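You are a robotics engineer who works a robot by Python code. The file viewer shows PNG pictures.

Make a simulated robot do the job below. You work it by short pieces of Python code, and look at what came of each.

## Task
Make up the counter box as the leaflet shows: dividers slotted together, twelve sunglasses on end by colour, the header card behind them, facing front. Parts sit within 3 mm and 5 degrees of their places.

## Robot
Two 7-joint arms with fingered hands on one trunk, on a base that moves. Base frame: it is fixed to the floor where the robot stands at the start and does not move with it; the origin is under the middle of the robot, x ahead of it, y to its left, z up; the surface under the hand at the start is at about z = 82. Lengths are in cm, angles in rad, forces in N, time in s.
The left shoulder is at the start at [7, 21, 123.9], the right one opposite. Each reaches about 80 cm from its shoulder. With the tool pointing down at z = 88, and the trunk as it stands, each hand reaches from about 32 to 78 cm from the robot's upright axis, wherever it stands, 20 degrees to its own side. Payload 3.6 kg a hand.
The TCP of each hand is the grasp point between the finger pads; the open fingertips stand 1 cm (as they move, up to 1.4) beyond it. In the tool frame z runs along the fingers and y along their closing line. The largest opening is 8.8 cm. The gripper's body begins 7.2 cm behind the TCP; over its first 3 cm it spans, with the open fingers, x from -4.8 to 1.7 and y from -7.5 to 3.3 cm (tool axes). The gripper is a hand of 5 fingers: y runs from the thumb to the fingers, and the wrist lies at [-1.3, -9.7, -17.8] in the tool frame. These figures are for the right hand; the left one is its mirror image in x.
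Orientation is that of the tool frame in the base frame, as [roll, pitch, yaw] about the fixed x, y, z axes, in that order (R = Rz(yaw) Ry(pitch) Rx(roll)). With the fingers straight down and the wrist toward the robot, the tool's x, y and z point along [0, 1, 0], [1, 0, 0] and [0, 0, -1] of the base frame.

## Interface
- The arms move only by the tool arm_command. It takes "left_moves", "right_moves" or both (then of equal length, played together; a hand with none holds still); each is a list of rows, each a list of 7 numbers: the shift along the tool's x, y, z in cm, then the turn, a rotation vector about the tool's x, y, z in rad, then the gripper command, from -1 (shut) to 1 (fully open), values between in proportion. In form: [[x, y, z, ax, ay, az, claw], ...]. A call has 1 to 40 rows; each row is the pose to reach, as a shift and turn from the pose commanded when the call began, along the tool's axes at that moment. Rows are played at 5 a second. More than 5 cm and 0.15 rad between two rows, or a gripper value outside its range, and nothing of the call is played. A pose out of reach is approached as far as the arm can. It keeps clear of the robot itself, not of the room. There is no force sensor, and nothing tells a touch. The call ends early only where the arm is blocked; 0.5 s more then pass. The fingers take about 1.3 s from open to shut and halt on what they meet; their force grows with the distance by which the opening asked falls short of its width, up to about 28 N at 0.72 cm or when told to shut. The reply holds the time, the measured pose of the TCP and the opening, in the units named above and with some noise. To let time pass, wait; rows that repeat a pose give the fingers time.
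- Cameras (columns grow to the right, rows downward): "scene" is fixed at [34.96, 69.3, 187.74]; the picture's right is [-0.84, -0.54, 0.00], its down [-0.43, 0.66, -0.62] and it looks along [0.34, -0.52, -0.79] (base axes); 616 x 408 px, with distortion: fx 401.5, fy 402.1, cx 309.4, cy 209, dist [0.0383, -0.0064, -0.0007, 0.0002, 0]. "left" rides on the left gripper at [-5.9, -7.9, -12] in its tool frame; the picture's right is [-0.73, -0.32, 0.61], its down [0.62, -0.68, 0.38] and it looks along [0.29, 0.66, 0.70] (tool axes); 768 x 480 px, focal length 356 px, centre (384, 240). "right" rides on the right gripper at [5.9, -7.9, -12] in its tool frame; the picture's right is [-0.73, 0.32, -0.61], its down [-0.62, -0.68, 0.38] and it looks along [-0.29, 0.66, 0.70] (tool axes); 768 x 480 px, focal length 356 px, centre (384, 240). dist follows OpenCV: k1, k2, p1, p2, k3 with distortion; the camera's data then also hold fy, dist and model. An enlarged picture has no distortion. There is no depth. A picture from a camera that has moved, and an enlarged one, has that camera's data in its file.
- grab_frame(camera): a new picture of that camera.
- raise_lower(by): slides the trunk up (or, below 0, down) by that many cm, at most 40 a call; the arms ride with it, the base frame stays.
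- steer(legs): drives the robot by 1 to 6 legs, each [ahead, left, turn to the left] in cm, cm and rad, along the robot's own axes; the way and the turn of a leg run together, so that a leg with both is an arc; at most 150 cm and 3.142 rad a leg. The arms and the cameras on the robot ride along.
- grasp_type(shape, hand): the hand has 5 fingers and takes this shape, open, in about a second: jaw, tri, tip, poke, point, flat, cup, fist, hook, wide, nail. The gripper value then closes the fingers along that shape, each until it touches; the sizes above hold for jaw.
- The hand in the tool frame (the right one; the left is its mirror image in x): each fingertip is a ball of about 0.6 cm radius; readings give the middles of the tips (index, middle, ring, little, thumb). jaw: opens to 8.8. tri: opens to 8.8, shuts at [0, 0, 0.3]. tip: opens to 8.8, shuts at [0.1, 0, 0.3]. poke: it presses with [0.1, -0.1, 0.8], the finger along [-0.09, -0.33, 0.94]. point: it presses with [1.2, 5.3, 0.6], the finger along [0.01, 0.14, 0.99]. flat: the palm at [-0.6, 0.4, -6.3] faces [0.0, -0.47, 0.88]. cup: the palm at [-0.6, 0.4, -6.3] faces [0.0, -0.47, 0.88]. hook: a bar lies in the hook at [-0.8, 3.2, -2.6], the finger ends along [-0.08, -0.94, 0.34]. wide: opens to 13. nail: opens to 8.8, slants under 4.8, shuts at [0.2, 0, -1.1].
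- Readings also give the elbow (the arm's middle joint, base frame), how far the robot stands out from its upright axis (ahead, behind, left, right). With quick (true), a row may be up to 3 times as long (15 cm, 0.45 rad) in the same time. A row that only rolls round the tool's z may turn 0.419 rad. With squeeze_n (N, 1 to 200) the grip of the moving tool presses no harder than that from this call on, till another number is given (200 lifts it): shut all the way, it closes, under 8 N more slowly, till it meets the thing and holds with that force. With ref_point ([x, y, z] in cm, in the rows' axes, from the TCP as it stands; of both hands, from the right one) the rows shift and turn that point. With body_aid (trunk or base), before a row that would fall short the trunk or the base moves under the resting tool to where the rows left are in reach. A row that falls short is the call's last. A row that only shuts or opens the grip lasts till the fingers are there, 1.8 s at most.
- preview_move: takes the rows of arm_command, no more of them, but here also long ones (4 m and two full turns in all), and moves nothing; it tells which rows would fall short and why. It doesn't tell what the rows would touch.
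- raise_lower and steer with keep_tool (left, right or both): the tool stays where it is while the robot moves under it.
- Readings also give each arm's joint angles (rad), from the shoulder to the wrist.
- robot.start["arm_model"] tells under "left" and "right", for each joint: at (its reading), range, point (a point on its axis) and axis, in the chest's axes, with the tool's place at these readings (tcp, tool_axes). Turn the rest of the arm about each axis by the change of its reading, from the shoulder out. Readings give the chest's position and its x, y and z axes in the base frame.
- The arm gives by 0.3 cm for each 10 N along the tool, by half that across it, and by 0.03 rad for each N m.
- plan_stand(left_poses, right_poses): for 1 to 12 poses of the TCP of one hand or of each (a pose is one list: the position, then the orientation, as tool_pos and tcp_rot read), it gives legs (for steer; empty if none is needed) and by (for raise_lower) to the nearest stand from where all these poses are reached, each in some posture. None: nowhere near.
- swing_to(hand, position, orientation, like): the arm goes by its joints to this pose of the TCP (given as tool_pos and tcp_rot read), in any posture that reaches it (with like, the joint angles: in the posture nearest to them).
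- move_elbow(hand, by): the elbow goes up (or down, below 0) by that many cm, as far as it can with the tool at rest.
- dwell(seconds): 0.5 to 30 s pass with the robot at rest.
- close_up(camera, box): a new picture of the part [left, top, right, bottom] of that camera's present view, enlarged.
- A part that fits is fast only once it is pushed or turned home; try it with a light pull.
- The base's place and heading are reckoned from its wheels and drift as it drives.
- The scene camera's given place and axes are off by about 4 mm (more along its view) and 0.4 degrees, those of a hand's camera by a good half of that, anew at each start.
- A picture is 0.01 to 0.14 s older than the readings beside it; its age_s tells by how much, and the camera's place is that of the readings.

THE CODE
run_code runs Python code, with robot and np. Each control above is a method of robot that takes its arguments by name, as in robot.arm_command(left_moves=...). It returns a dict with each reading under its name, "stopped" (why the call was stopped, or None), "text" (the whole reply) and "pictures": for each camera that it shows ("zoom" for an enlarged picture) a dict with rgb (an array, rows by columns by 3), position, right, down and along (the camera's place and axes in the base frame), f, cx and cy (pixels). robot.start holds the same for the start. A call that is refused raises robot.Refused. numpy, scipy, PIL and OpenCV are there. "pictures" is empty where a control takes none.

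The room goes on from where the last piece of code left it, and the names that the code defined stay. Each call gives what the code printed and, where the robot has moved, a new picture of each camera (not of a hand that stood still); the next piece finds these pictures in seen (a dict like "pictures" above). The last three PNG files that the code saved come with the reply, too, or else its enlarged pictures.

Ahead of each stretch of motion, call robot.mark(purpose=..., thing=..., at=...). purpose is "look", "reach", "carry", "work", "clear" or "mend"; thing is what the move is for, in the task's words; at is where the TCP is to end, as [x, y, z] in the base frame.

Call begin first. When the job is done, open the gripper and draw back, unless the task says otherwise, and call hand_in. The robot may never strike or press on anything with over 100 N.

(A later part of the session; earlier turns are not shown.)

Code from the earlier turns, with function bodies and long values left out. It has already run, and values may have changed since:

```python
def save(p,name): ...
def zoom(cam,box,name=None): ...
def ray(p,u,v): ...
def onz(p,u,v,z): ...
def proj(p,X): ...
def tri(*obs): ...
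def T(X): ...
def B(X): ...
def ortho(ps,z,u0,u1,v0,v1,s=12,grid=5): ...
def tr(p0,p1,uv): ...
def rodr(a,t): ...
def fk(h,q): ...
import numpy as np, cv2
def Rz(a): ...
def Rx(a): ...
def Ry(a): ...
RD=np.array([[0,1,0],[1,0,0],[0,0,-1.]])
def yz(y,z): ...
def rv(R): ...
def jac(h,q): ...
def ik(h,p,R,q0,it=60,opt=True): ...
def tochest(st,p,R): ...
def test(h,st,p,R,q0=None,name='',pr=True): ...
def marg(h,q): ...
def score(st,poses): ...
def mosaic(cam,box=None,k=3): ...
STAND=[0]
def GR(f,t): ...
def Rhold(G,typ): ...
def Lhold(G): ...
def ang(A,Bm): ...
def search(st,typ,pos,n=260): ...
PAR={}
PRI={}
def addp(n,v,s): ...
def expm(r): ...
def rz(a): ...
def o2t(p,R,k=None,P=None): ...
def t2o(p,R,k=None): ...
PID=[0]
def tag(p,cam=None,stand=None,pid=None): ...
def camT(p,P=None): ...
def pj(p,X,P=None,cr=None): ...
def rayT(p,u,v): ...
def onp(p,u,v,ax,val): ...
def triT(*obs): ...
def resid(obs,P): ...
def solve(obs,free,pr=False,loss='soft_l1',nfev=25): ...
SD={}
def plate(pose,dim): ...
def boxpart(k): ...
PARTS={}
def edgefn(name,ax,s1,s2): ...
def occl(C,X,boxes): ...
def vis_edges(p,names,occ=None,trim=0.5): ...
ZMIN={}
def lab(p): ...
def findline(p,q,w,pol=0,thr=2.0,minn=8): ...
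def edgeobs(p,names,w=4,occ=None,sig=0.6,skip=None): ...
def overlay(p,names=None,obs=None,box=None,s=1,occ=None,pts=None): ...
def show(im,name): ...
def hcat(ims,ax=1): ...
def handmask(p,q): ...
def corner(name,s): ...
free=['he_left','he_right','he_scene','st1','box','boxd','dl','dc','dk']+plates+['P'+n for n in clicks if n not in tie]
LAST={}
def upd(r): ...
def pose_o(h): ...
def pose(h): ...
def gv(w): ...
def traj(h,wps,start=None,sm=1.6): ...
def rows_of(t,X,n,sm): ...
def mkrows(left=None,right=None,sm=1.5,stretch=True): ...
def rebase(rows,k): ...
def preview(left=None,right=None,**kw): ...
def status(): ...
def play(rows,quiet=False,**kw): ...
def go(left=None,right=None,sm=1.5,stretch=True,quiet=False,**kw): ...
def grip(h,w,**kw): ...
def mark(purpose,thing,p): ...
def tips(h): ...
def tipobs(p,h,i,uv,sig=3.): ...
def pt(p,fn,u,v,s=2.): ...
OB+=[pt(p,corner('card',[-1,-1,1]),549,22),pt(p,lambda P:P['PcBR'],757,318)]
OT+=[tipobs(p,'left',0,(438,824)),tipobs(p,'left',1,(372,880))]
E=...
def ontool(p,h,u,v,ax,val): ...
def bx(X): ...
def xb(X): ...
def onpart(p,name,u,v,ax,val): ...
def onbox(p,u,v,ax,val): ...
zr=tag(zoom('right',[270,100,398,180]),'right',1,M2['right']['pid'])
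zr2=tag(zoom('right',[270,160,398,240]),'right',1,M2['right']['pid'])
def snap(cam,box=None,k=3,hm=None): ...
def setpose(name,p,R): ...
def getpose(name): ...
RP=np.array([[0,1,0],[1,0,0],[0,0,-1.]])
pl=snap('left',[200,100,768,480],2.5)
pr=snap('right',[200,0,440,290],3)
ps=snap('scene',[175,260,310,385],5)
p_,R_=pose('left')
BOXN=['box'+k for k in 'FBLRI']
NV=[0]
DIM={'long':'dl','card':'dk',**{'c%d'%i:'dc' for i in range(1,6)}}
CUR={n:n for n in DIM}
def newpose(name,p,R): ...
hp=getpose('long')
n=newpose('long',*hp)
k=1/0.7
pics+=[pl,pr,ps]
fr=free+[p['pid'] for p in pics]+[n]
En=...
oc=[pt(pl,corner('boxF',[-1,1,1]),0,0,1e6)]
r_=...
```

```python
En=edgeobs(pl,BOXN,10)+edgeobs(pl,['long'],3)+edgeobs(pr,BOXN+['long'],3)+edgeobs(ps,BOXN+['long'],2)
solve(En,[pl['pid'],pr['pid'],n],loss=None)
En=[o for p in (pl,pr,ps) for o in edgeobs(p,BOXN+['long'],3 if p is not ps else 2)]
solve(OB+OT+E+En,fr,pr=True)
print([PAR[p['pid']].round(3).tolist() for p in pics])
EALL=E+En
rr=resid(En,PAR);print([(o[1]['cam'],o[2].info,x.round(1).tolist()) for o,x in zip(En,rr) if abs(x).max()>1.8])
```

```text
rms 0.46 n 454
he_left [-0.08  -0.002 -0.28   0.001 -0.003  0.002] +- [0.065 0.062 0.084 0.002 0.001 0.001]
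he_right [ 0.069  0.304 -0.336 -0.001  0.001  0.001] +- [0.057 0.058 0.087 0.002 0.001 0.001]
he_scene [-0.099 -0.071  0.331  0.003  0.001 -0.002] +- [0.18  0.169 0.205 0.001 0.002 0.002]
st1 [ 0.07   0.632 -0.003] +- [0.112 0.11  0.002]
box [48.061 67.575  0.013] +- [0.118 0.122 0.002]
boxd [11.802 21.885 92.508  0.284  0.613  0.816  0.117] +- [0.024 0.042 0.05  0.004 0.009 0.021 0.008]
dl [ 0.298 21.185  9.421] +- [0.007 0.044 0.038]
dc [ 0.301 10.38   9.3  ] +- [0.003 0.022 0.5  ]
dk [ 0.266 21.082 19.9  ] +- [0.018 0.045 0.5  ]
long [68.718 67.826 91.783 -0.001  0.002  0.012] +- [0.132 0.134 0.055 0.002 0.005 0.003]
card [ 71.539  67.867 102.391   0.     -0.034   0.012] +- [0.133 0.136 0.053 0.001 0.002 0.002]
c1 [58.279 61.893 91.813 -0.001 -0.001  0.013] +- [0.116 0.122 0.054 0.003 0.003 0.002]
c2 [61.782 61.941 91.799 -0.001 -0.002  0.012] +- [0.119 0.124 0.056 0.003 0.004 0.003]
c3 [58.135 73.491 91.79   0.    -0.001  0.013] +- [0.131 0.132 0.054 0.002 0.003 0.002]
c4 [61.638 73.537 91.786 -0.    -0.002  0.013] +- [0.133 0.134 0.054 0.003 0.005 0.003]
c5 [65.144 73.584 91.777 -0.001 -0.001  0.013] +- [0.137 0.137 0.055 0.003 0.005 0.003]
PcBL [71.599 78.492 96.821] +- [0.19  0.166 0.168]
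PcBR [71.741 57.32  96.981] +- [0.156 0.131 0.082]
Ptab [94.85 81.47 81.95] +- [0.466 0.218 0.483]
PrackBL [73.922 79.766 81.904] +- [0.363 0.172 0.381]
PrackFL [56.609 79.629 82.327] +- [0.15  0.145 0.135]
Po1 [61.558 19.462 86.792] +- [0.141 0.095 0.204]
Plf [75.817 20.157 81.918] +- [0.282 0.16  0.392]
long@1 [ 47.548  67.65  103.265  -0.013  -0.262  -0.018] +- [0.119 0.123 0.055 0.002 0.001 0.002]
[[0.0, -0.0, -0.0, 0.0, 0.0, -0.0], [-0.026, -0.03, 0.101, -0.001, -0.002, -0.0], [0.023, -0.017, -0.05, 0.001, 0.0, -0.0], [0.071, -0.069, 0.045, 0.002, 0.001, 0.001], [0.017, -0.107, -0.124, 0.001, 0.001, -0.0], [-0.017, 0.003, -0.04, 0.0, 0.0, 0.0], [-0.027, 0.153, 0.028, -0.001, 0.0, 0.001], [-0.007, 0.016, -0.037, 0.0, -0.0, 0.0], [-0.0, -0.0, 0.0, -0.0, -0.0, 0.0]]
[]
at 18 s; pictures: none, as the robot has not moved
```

```python
lib6=r'''
CORR={'left':np.zeros(3),'right':np.zeros(3)};CORRR={'left':np.eye(3),'right':np.eye(3)}
def pose(h):
    p,R=o2t(*pose_o(h));return p+CORR[h],CORRR[h]@R
def usecorr(p):
    h=p['cam'];P=dict(PAR);P[p['pid']]=np.zeros(6);C0_,R0=camT(p,P);C1,R1=camT(p)
    pr_,Rr=o2t(*pose_o(h));dR=R1@R0.T;CORRR[h]=dR;CORR[h]=C1+dR@(pr_-C0_)-pr_
def tag(p,cam=None,stand=None,pid=None):
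    if cam: p['cam']=cam
    if stand is not None: p['stand']=stand
    if 'stand' not in p: p['stand']=STAND[0]
    u_,s_,v_=np.linalg.svd(np.c_[p['right'],p['down'],p['along']]);p['Rm']=u_@v_
    if pid is None: PID[0]+=1;pid='pic%d'%PID[0];addp(pid,np.zeros(6),[.12]*3+[.002]*3 if p['cam']!='scene' else 1e-5)
    p['pid']=pid
    return p
def seed(p):
    # start a new picture's correction from the hand's present one
    h=p['cam']
    if h=='scene':return p
    C0_,R0=camT(p);pr_,Rr=o2t(*pose_o(h));C1=pr_+CORR[h]+CORRR[h]@(C0_-pr_);PAR[p['pid']]=np.r_[R0.T@(C1-C0_),rv(R0.T@CORRR[h]@R0)];return p
def snap(cam,box=None,k=3,hm=None):
    p=tag(mosaic(cam,box,k))
    if cam!='scene': w=LAST[cam+'_width'];p['hm']=hm or('shut' if w<2.6 else 'half' if w<6.5 else 'open')
    return seed(p)
HELD={}
def hold(h,name):
    p,R=pose(h);q,Q=getpose(CUR[name]);HELD[h]=(name,R.T@(q-p),R.T@Q)
def predict(h):
    name,d,Q=HELD[h];p,R=pose(h);return newpose(name,p+R@d,R@Q)
def hand_for(h,q,Q):
    name,d,Qh=HELD[h];R=Q@Qh.T;return dict(p=np.array(q)-R@d,R=R)
def RB(): return rz(PAR['box'][2])
def localfit(ps_,names,movers,ws=(8,4,2.5),pr=True,extra=[],more=[]):
    fr_=[p['pid'] for p in ps_ if p['cam']!='scene']+[CUR[m] for m in movers]+more
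    for i,w in enumerate(ws):
        En=[o for p in ps_ for o in edgeobs(p,names,w if p['cam']!='scene' else max(2,w/2))]
        rr=solve(En+extra,fr_)
    if pr: print('edges',[(p['cam'],sum(o[1] is p for o in En),sum(o[1] is p and o[2].info[0] in movers for o in En)) for p in ps_],'rms %.2f'%np.sqrt(np.mean(rr**2)),[PAR[p['pid']].round(3).tolist() for p in ps_ if p['cam']!='scene'])
    for p in ps_:
        if p['cam']!='scene':usecorr(p)
    return En
def report(name):
    R,c,h=PARTS[name](PAR)
    print(name,'bottom ends',bx(c+R@[0,h[1],-h[2]]),bx(c+R@[0,-h[1],-h[2]]),'top ends',bx(c+R@[0,h[1],h[2]]),bx(c+R@[0,-h[1],h[2]]),'sd',SD.get(CUR[name],np.zeros(6)).round(3).tolist())
'''
exec(lib6)
usecorr(pl);usecorr(pr);print(CORR)
hold('left','long');print(HELD['left']);report('long')
print([onbox(zr,*uv,1,10.36) for uv in [(435,225),(448,238)]],[onbox(zr2,*uv,1,10.36) for uv in [(214,115),(227,127)]])
w=hand_for('left',xb([-0.34,0,102.5]),RB());w.update(v=1.5,a=0.09)
r=go([w]);predict('left')
pl=snap('left',[200,100,768,480],2.5);pr=snap('right',[200,0,440,290],3);ps=snap('scene',[175,260,310,385],5)
En=localfit([pl,pr,ps],BOXN+['long'],['long']);report('long')
show(overlay(pl,['long']+BOXN,En,s=0.7),'a.png');show(hcat([overlay(pr,['long']+BOXN,En),overlay(ps,['long']+BOXN,En)]),'b.png')
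```

```text
{'left': array([-0.06,  0.13, -0.09]), 'right': array([-0.01, -0.04,  0.01])}
('long', array([ 1.24,  0.33, -1.09]), array([[-0.03,  1.  ,  0.02],
       [ 0.99,  0.03,  0.12],
       [ 0.12,  0.02, -0.99]]))
long bottom ends [ 2.26 10.47 94.03] [  1.58 -10.7   94.3 ] top ends [ -0.17  10.67 103.13] [ -0.85 -10.5  103.4 ] sd [0.119, 0.123, 0.055, 0.002, 0.001, 0.002]
[array([-0.53, 10.36, 90.87]), array([-0.15, 10.36, 90.86])] [array([-0.54, 10.36, 82.38]), array([-0.13, 10.36, 82.36])]
t 19.5
left [ 47.63  66.36 101.39] y [0.991, 0.039, 0.125] z [0.125, 0.025, -0.992] w 0.0 q [0.915, 0.405, -1.442, 2.018, 0.246, -1.398, 1.185]
right [ 51.93  44.85 100.56] y [0.003, 0.965, 0.262] z [0.001, 0.262, -0.965] w 4.57 q [1.168, 1.405, -1.759, 1.953, 2.365, -0.459, -1.403]
edges [('left', 12, 5), ('right', 18, 6), ('scene', 12, 4)] rms 0.39 [[-0.021, 0.018, 0.091, 0.001, -0.0, 0.001], [-0.006, 0.011, -0.039, 0.0, -0.0, 0.001]]
long bottom ends [-0.31 10.47 93.06] [  0.01 -10.71  93.12] top ends [ -0.54  10.5  102.48] [ -0.23 -10.69 102.54] sd [0.012, 0.015, 0.017, 0.001, 0.001, 0.001]
at 19 s; pictures: scene, left, a.png, b.png
```

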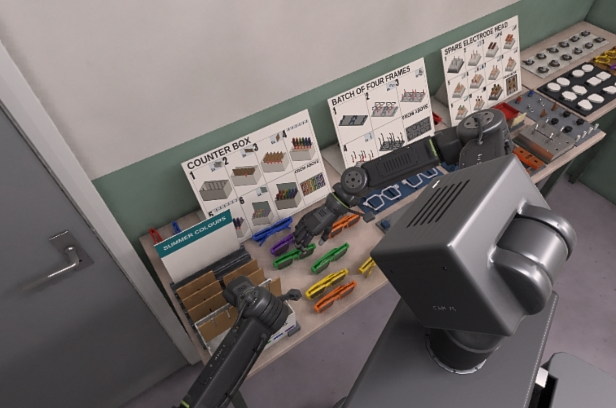

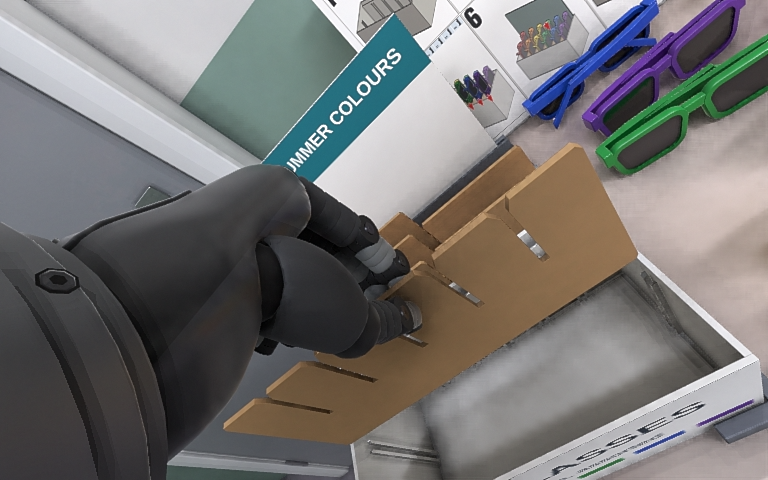

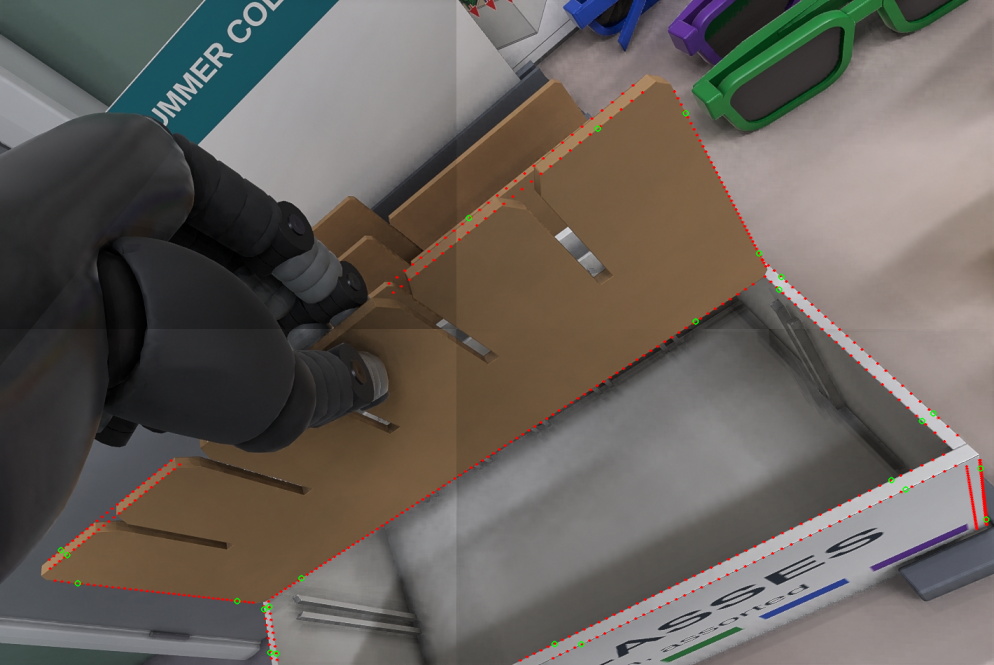

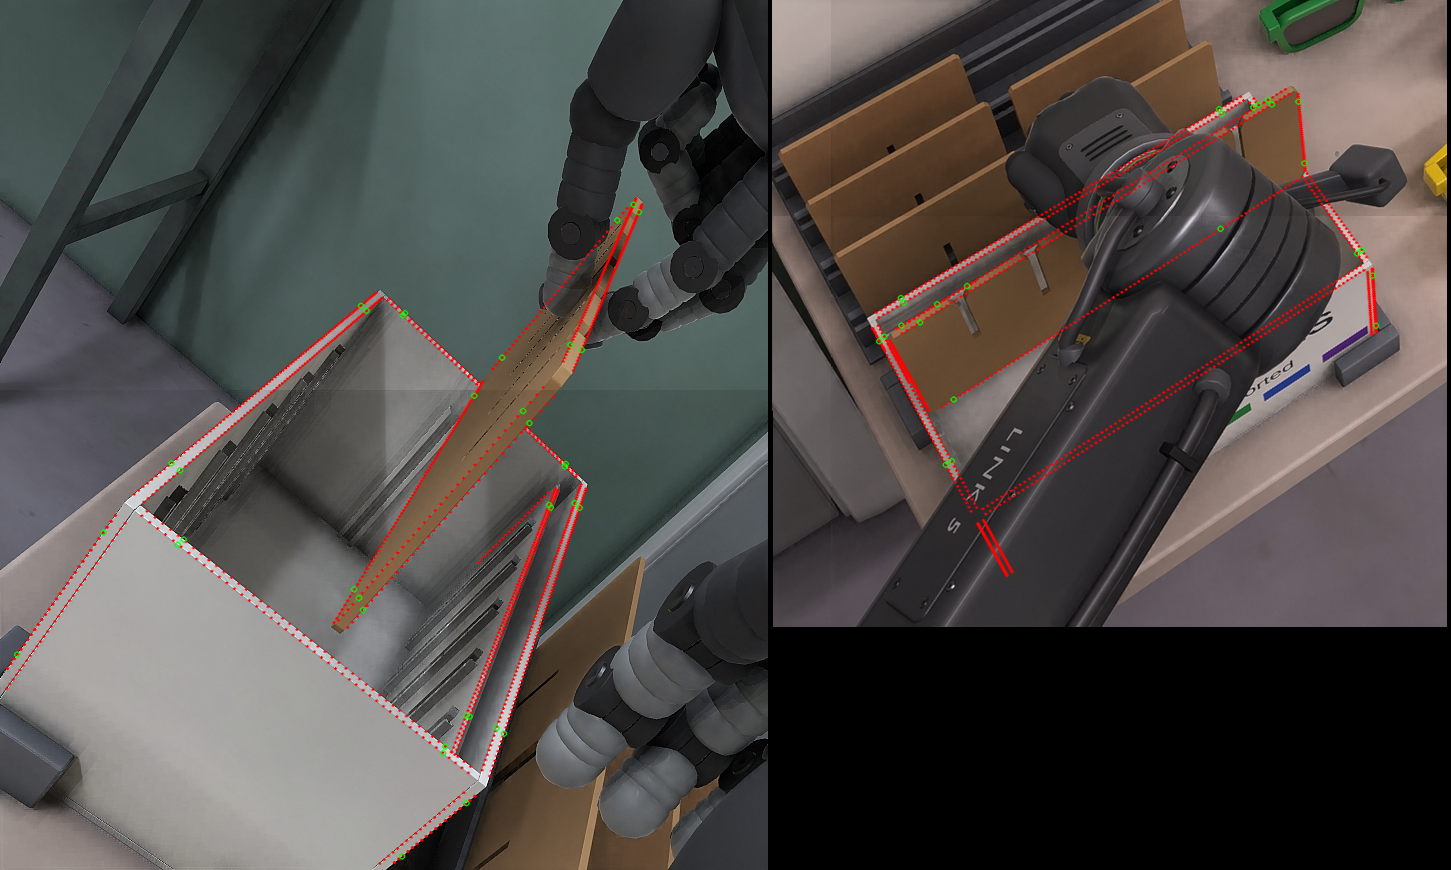

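```python
hold('left','long')
w1=hand_for('left',xb([-0.34,0,102.2]),RB());w1.update(v=0.5,a=0.02)
w2=hand_for('left',xb([-0.34,0,99.6]),RB());w2.update(v=0.7)
r=go([w1,w2],sm=1.0);predict('left')
pl=snap('left',[200,100,768,480],2.5);pr=snap('right',[200,0,440,290],3)
En=localfit([pl,pr],BOXN+['long'],['long']);report('long')
show(overlay(pl,['long']+BOXN,En,s=0.7),'a.png');save(zoom('left',[620,220,748,330]),'b.png');save(zoom('right',[290,100,400,190]),'c.png')
```

```text
t 21.3
left [47.76 66.36 98.64] y [0.995, 0.023, 0.097] z [0.096, 0.022, -0.995] w 0.0 q [0.892, 0.405, -1.477, 1.951, 0.239, -1.325, 1.182]
right [ 51.93  44.84 100.56] y [0.003, 0.965, 0.262] z [0.001, 0.262, -0.965] w 4.57 q [1.164, 1.403, -1.759, 1.951, 2.368, -0.459, -1.407]
edges [('left', 12, 5), ('right', 18, 6)] rms 0.39 [[0.022, 0.11, 0.06, -0.001, -0.002, 0.001], [-0.009, 0.007, -0.034, 0.0, -0.0, 0.001]]
long bottom ends [-0.39 10.55 90.22] [ -0.32 -10.63  90.29] top ends [-0.39 10.58 99.64] [ -0.32 -10.6   99.71] sd [0.012, 0.015, 0.017, 0.002, 0.001, 0.001]
at 21 s; pictures: scene, left, a.png, b.png, c.png
```

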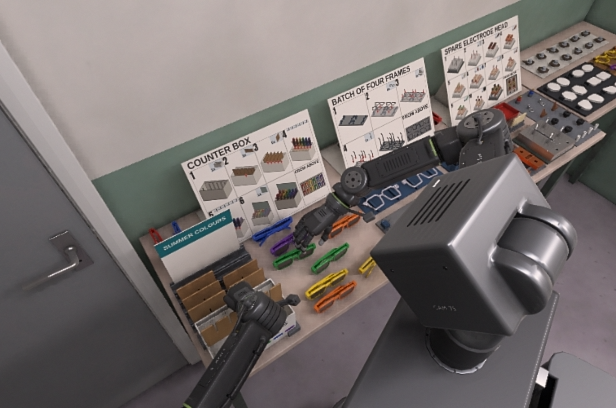

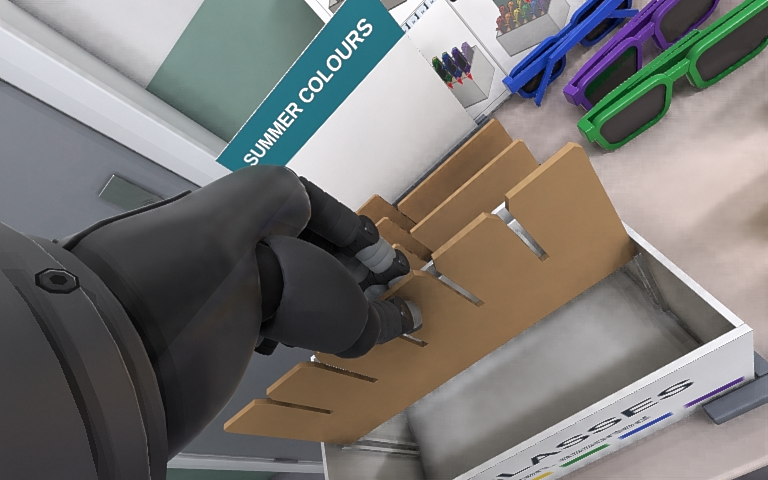

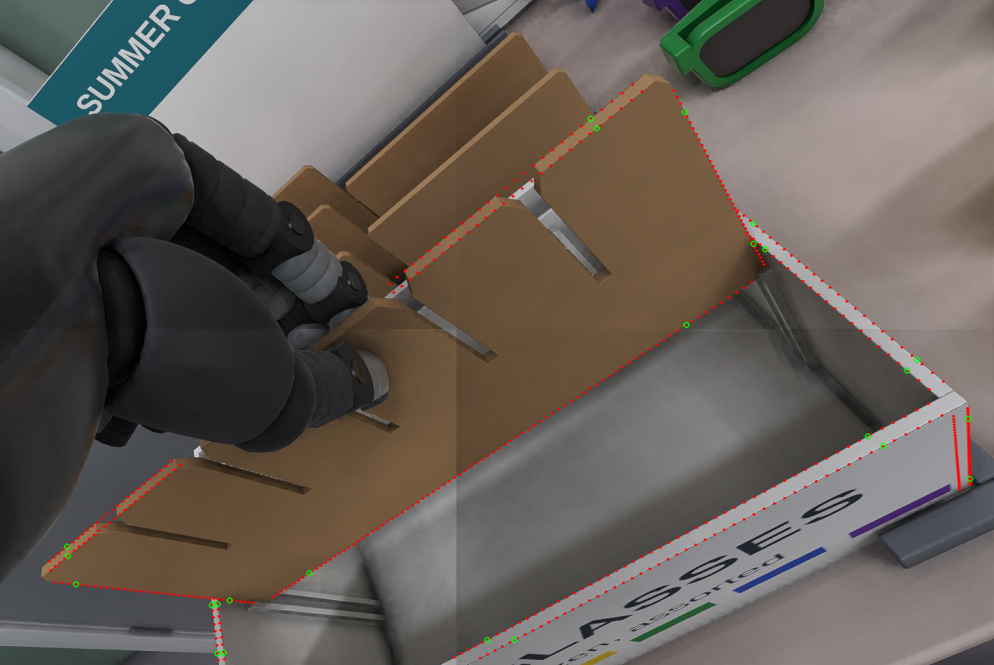

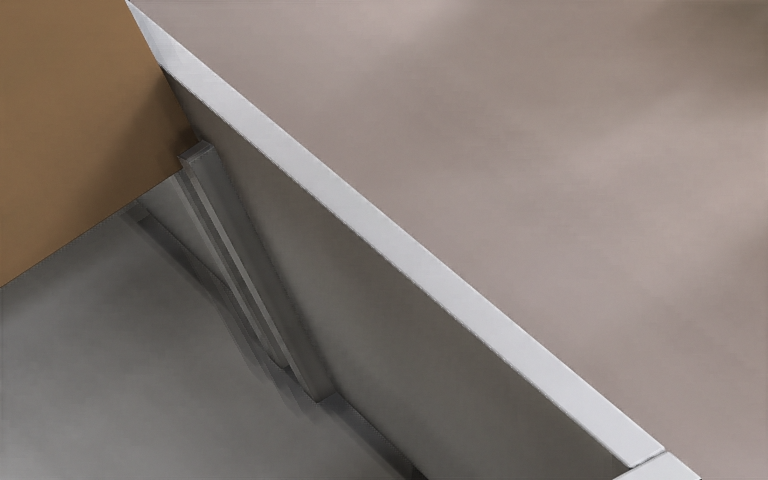

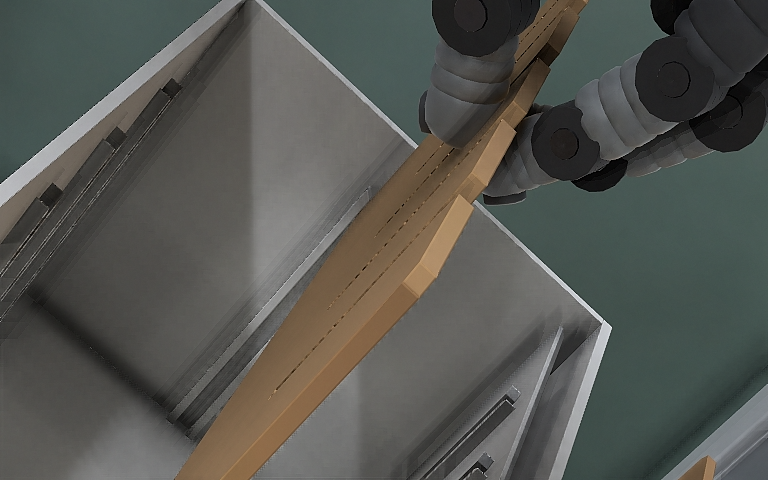

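```python
hold('left','long')
w1=hand_for('left',xb([-0.34,0,92.8]),RB());w1.update(v=1.5)
w2=hand_for('left',xb([-0.34,0,91.68]),RB());w2.update(v=0.6)
r=go([w1,w2],sm=1.2);predict('left')
pl=snap('left',[200,60,768,480],2.5);pr=snap('right',[200,50,440,290],3)
En=localfit([pl,pr],BOXN+['long'],['long']);report('long')
show(overlay(pl,['long']+BOXN,En,s=0.6),'a.png');show(overlay(pr,['long']+BOXN,En),'b.png')
```

```text
t 23.5
left [47.6 66.3 90.6] y [0.995, 0.024, 0.101] z [0.1, 0.029, -0.995] w 0.0 q [0.784, 0.372, -1.545, 1.752, 0.089, -1.148, 1.229]
right [ 51.92  44.84 100.56] y [0.003, 0.965, 0.262] z [0.001, 0.262, -0.965] w 4.57 q [1.168, 1.405, -1.759, 1.953, 2.365, -0.461, -1.403]
edges [('left', 14, 4), ('right', 14, 4)] rms 0.66 [[0.009, 0.003, 0.061, -0.001, -0.001, 0.002], [-0.052, -0.057, -0.027, -0.001, 0.0, 0.001]]
long bottom ends [-0.34 10.48 82.32] [ -0.28 -10.7   82.26] top ends [-0.41 10.46 91.74] [ -0.35 -10.72  91.69] sd [0.013, 0.06, 0.018, 0.002, 0.001, 0.001]
at 23 s; pictures: scene, left, a.png, b.png
```

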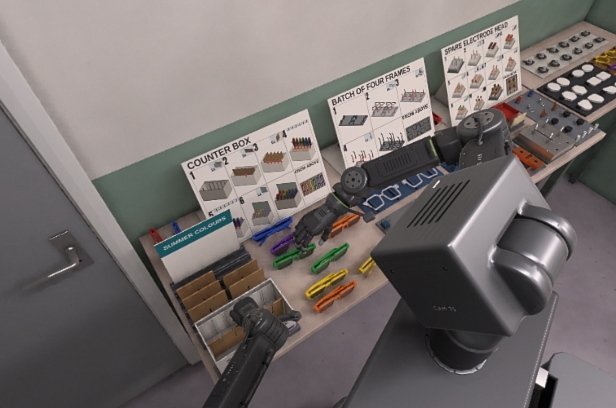

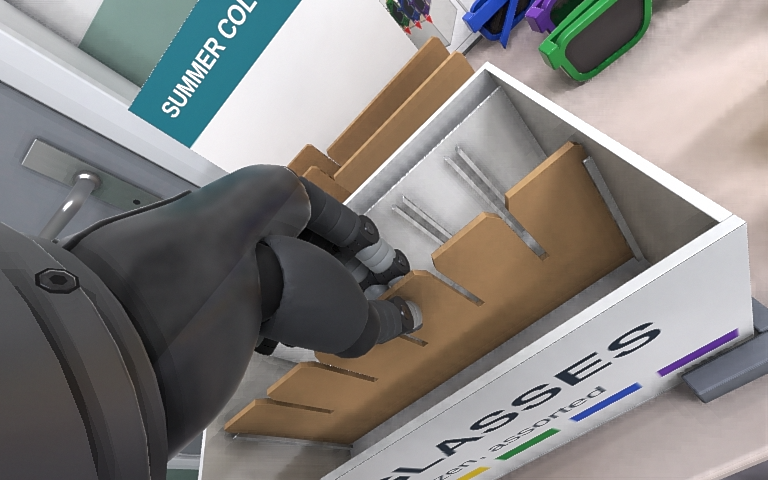

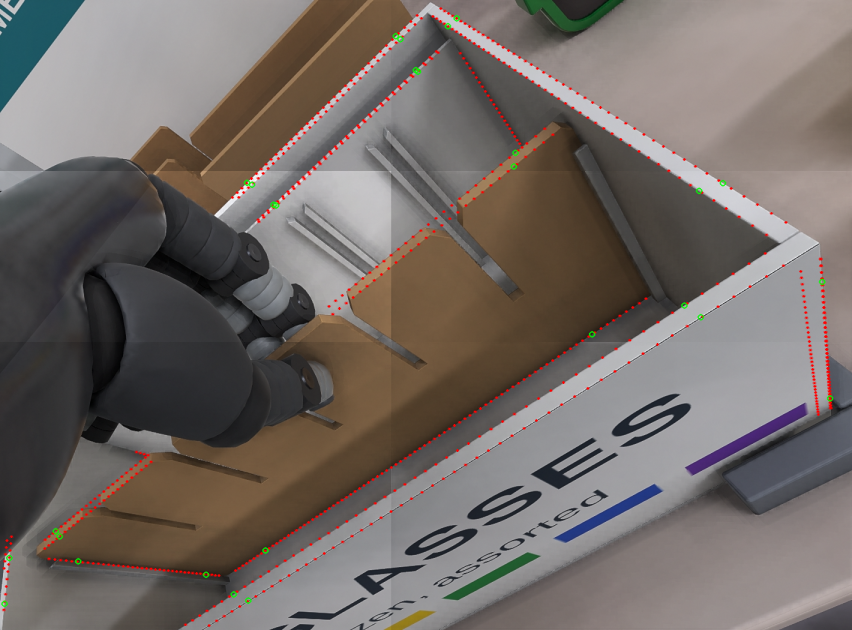

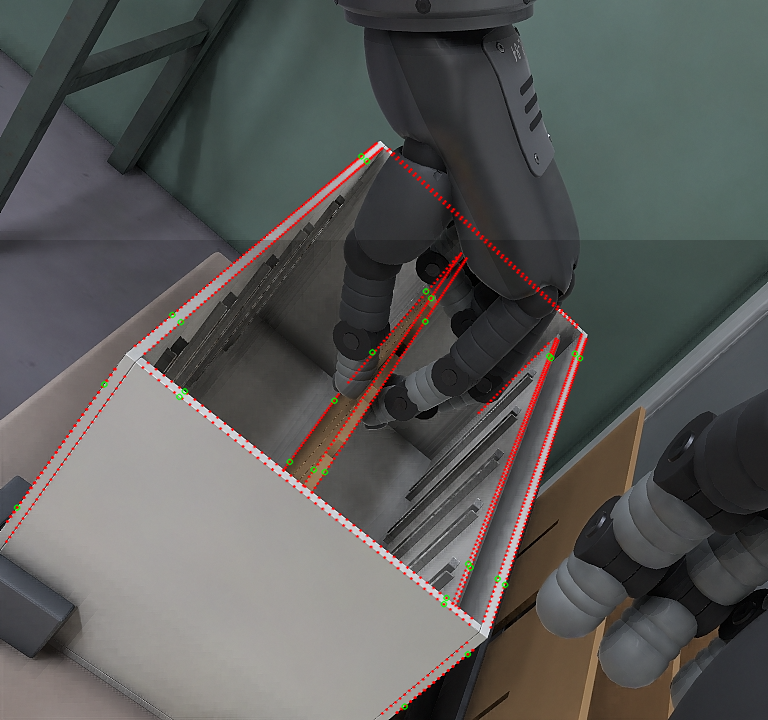

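```python
zr3=tag(zoom('right',[280,100,420,210]),'right',1,pr['pid']);
def toolplane(p,h,x,y0=-7,y1=6,z0=-9,z1=2,s=45):
    pp,R=pose(h);W=int((y1-y0)*s);H=int((z1-z0)*s)
    yy,zz=np.meshgrid(y0+(np.arange(W)+.5)/s,z0+(np.arange(H)+.5)/s)
    q=pj(p,np.c_[np.full(W*H,x),yy.ravel(),zz.ravel()]@R.T+pp).astype(np.float32).reshape(H,W,2)
    im=cv2.remap(p['rgb'],q[...,0],q[...,1],cv2.INTER_CUBIC);im=np.clip(255*(im/255.)**0.7,0,255).astype(np.uint8)
    for y in range(y0,y1+1):
        for z in range(z0,z1+1): cv2.circle(im,(int((y-y0)*s),int((z-z0)*s)),2,(255,0,0) if y==0 or z==0 else (0,255,255),-1)
    return im
show(hcat([toolplane(zr3,'left',-0.7),toolplane(zr3,'left',0.7),]),'a.png');show(hcat([toolplane(zr3,'left',0),toolplane(zr3,'left',2.2)]),'b.png')
print(LAST['left_fingertips'])
```

```text
[[-0.77, 0.49, 0.26], [0.57, 0.45, 0.32], [2.11, -0.37, -5.58], [3.07, -0.47, -5.95], [-0.1, -0.5, 0.19]]
at 23 s; pictures: a.png, b.png
```

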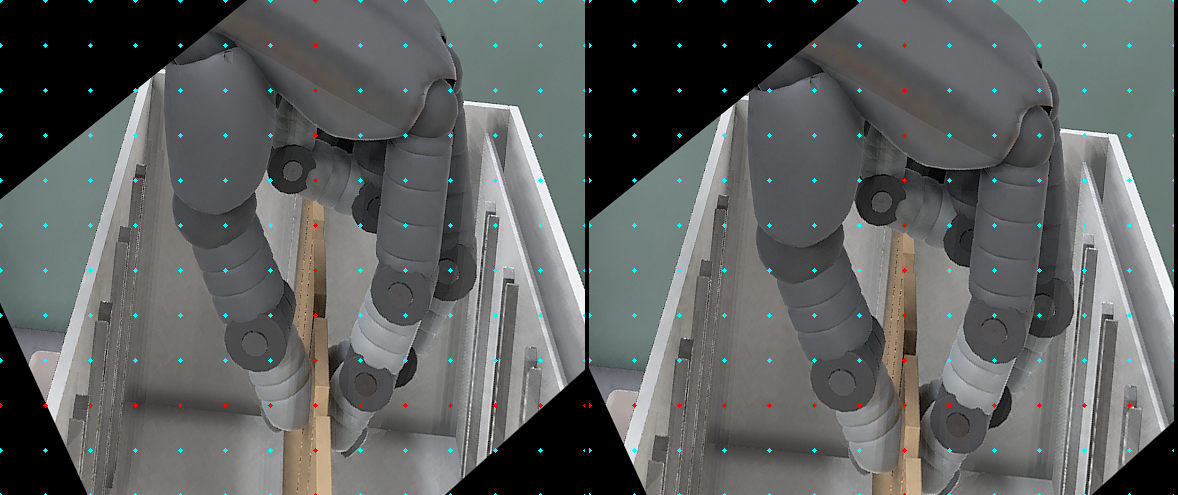

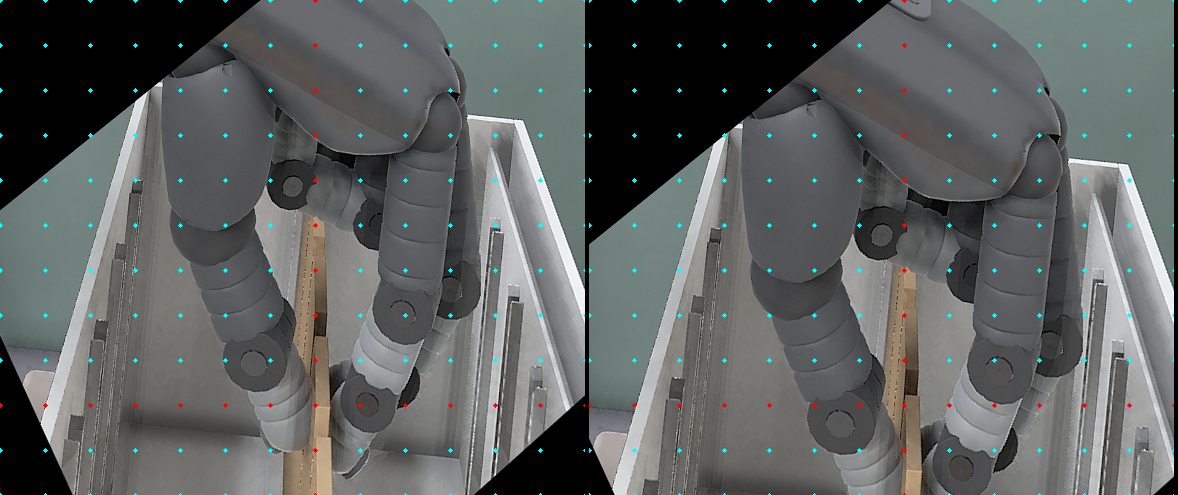

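```python
newpose('long',xb([-0.34,0,91.78]),RB());ZMIN['long']=84
Rpick=RB()@Ry(-4)@RD
def cross_pick_pose(n):
    q,Q=getpose(CUR[n]);return q+Q@[0.0,2.5,-0.85]
def to_cross(n):
    p0,R0=pose('left');g=cross_pick_pose(n)
    mark('clear','divider',p0+[0,0,4.5])
    grip('left',1.5,quiet=True)
    mark('reach','cross divider',g)
    return go([dict(p=p0+[0,0,4.6],v=2.2),dict(p=g+[0,0,4.2],R=Rpick,v=3.5),dict(p=g,v=1.6)],sm=1.4)
r=to_cross('c1')
pl=snap('left',[200,60,768,480],2);ps=snap('scene',[175,235,310,385],5)
En=localfit([pl],['c1','c2','c3','c4','boxB','boxR','card'][:-1],[],ws=(6,3));print(tips('left'),getpose('c1')[0])
show(overlay(pl,None,En,s=0.7),'a.png');show(overlay(ps,[]),'b.png')
```

```text
t 27.7
left [58.28 64.64 90.96] y [0.998, 0.013, 0.068] z [0.068, 0.0, -0.998] w 1.45 q [0.899, 0.112, -1.471, 1.274, 0.309, -0.944, 1.049]
right [ 51.87  44.86 100.55] y [0.004, 0.965, 0.261] z [0.001, 0.261, -0.965] w 4.57 q [1.166, 1.403, -1.759, 1.953, 2.363, -0.457, -1.403]
edges [('left', 15, 0)] rms 0.85 [[-0.035, 0.014, -0.008, 0.004, 0.0, 0.0]]
[[59.61 63.9  90.89]
 [59.62 65.24 90.82]
 [57.36 66.7  95.64]
 [57.23 67.61 96.17]
 [56.89 64.59 90.61]] [58.28 61.89 91.81]
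at 28 s; pictures: scene, left, a.png, b.png
```

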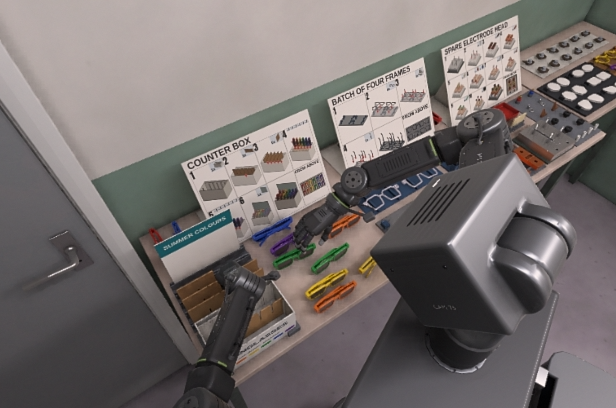

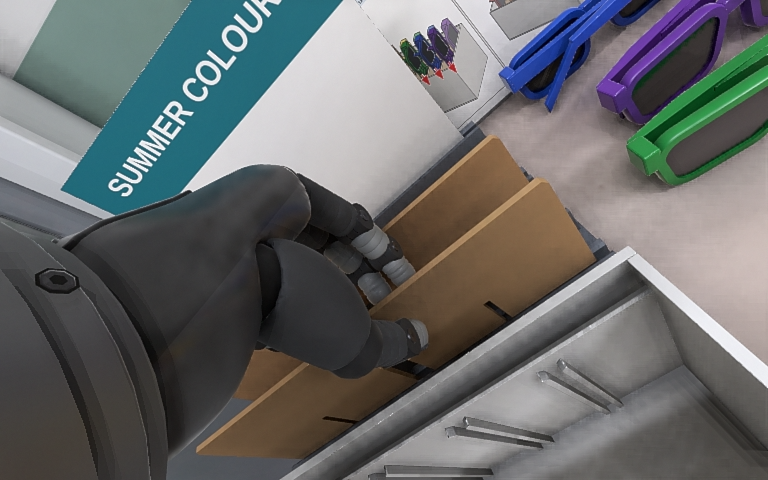

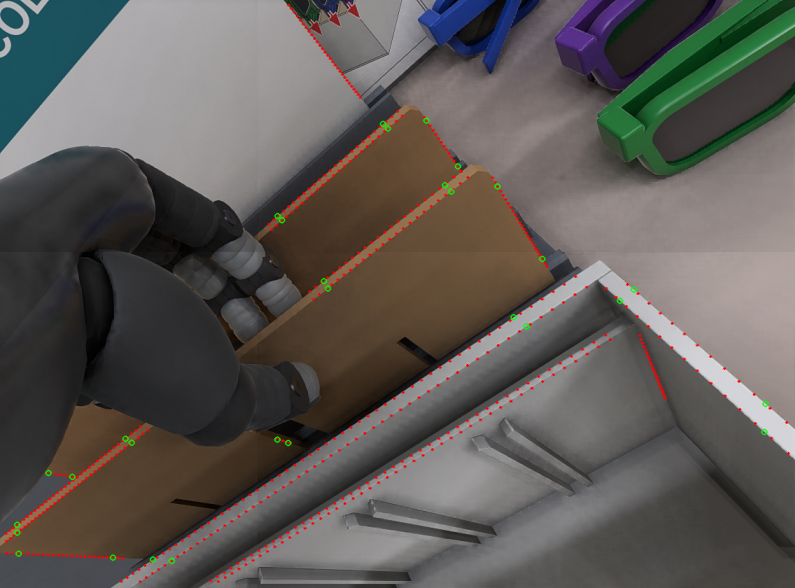

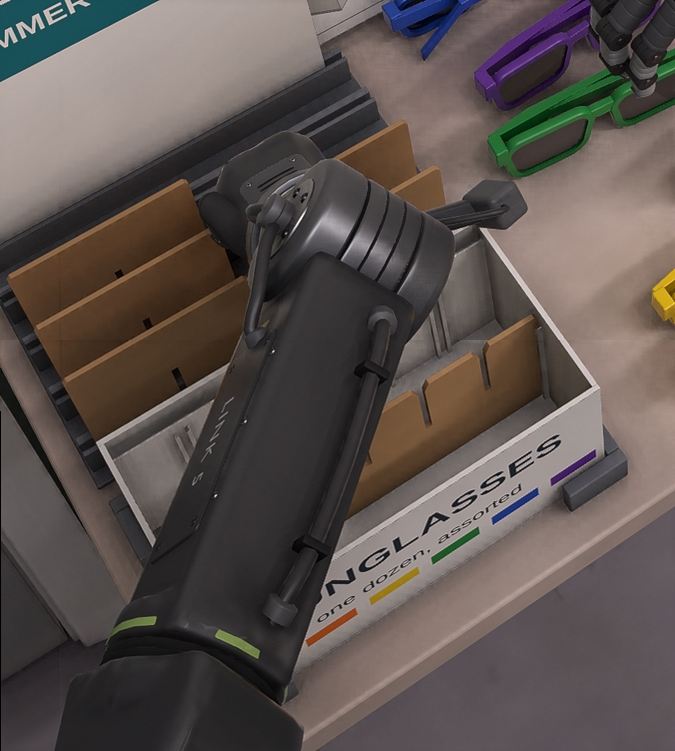

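```python
SLOT=[-7.2,-3.6,0,3.6,7.2]
QX=lambda: RB()@Rz(-90)
for n_ in('dc',): PAR[n_][2]=PAR['dl'][2];PRI[n_][0][2]=PAR['dl'][2]
def carry_cross(n,v,Qin=None):
    grip('left',0,squeeze_n=12,quiet=True)
    hold('left',n)
    if Qin is not None: HELD['left']=(n,HELD['left'][1]*[1,0,1]+[0,Qin[1],0],Qin[0])
    p0,R0=pose('left');w=hand_for('left',xb([-0.37,v,102.7]),QX())
    mark('carry','cross divider',w['p']-[0,0,10.9])
    r=go([dict(p=p0+[0,0,3],v=1.8),dict(p=p0+[0,0,11.2],v=3.8),dict(**w,a=0.145)],sm=1.4)
    predict('left');ZMIN[n]=84
    return r
r=carry_cross('c1',SLOT[0])
pl=snap('left',[256,100,768,480],2.5);pr=snap('right',[200,0,440,290],3)
NM=BOXN+['long','c1']
show(overlay(pl,NM,s=0.7),'a.png');show(overlay(pr,NM),'b.png')
```

```text
t 33.1
left [ 50.49  60.15 102.01] y [0.008, -0.997, 0.074] z [-0.001, -0.074, -0.997] w 0.0 q [1.148, 0.201, -1.431, 1.337, 1.752, -1.082, -1.014]
right [ 51.87  44.88 100.56] y [0.004, 0.965, 0.261] z [0.001, 0.261, -0.965] w 4.57 q [1.166, 1.405, -1.759, 1.955, 2.363, -0.457, -1.403]
at 33 s; pictures: scene, left, a.png, b.png
```

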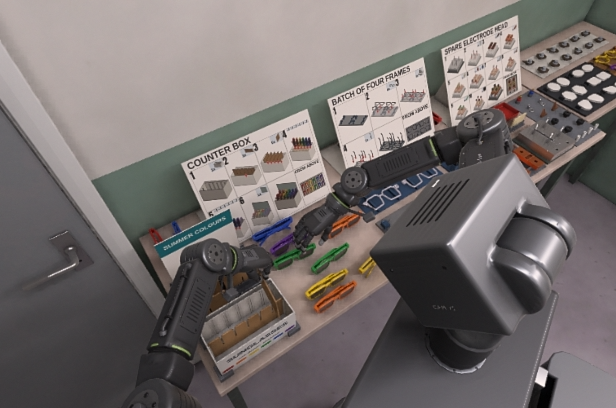

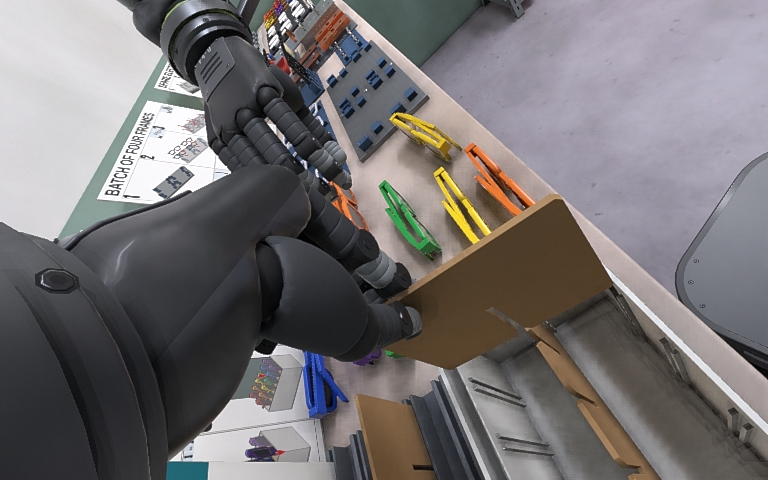

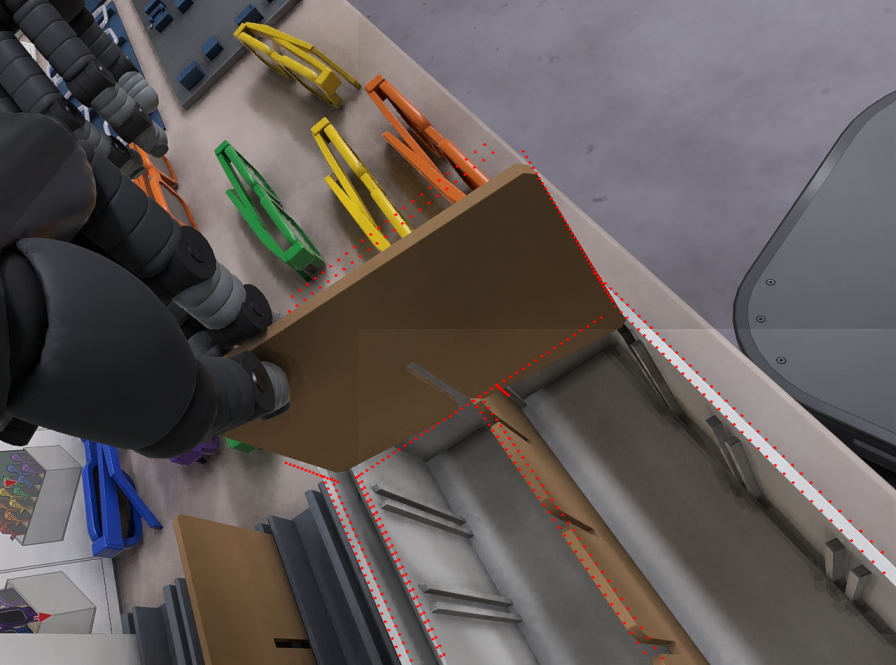

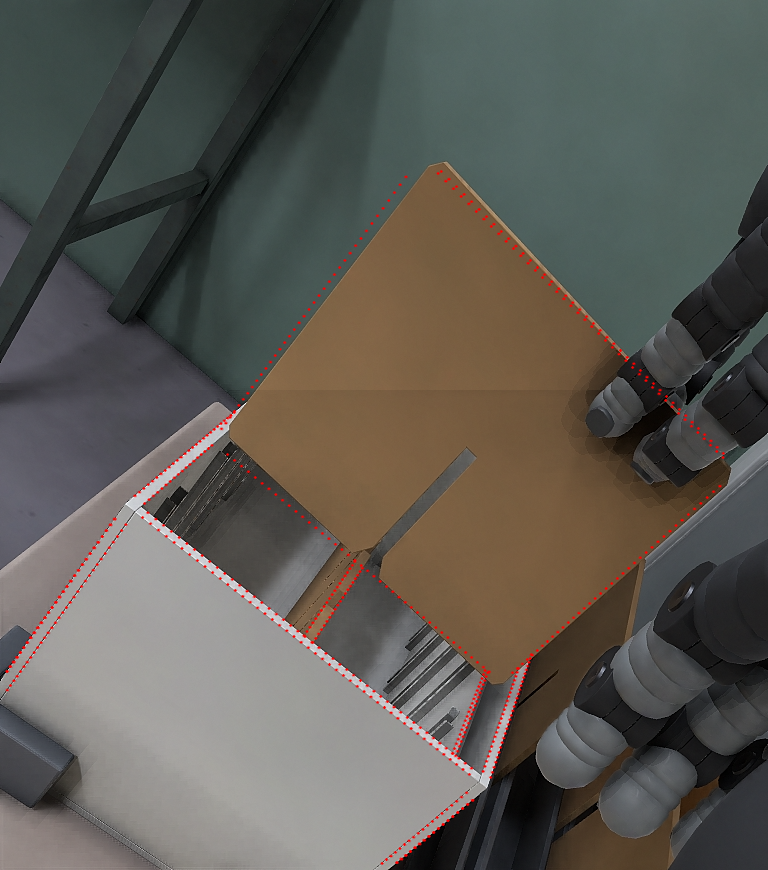

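```python
def fitheld(ps_,name,static,ws=(30,14,6,3,2.5),pr=True,more=[]):
    fr_=[p['pid'] for p in ps_ if p['cam']!='scene']
    occ=static+[name]
    for w in (7,3):
        Es=[o for p in ps_ for o in edgeobs(p,static,w if p['cam']!='scene' else 2,occ=occ)]
        solve(Es,fr_)
    sc=lambda p:(1 if p['cam']!='scene' else 0.5)
    for w in ws:
        Eh=[o for p in ps_ for o in edgeobs(p,[name],max(2,w*sc(p)),occ=occ,sig=max(0.6,w/4))]
        if w<=3: Es=[o for p in ps_ for o in edgeobs(p,static,2.5,occ=occ)]
        rr=solve(Eh+Es if w<=3 else Eh,[CUR[name]]+(fr_+more if w<=3 else []))
    for p in ps_:
        if p['cam']!='scene':usecorr(p)
    if pr: print('edges',[(p['cam'],sum(o[1] is p for o in Es),sum(o[1] is p for o in Eh)) for p in ps_],'rms %.2f'%np.sqrt(np.mean(rr**2)),[PAR[p['pid']].round(3).tolist() for p in ps_ if p['cam']!='scene'])
    return Eh+Es
ps=snap('scene',[185,262,308,385],5)
En=fitheld([pl,pr,ps],'c1',BOXN+['long'],more=['dc']);report('c1');print(PAR['dc']);hold('left','c1');print(HELD['left'])
show(overlay(pl,NM,En,s=0.7),'a.png');show(hcat([overlay(pr,NM,En),overlay(ps,NM,En)]),'b.png')
def boxplane(p,ax,val,a0,a1,b0,b1,s=40):
    # picture on a plane of the box: ax=0 -> columns v (left to right), rows z ; ax=2 -> columns v, rows u ; ax=1 -> columns u, rows z
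    W=int((a1-a0)*s);H=int((b1-b0)*s);aa,bb=np.meshgrid(a1-(np.arange(W)+.5)/s,b1-(np.arange(H)+.5)/s);c=np.full(W*H,val)
    X={0:np.c_[c,aa.ravel(),bb.ravel()],2:np.c_[bb.ravel(),aa.ravel(),c],1:np.c_[aa.ravel(),c,bb.ravel()]}[ax]
    q=pj(p,xb(X)).astype(np.float32).reshape(H,W,2);return cv2.remap(p['rgb'],q[...,0],q[...,1],cv2.INTER_CUBIC)
ims=[]
for p_,val in((ps,4.56),(pl,4.56),(pl,-5.31)):
    im=boxplane(p_,0,val,-11,11,88,93,s=50)
    for v in SLOT: cv2.line(im,(int((11-v)*50),0),(int((11-v)*50),250),(255,0,0),1)
    ims.append(im)
show(hcat(ims,0),'c.png')
```

```text
edges [('left', 9, 5), ('right', 12, 3), ('scene', 16, 6)] rms 0.75 [[0.008, 0.03, -0.017, 0.0, -0.001, 0.002], [-0.044, -0.046, -0.027, -0.0, 0.0, 0.001]]
c1 bottom ends [ 4.82 -7.8  93.32] [-5.5  -6.74 93.41] top ends [  4.93  -7.5  102.71] [ -5.38  -6.43 102.8 ] sd [0.015, 0.014, 0.04, 0.002, 0.002, 0.001]
[ 0.3  10.37  9.39]
('c1', array([-2.55, -0.39, -0.8 ]), array([[-0.1 ,  1.  ,  0.01],
       [ 0.99,  0.1 ,  0.04],
       [ 0.04,  0.01, -1.  ]]))
at 33 s; pictures: a.png, b.png, c.png
```

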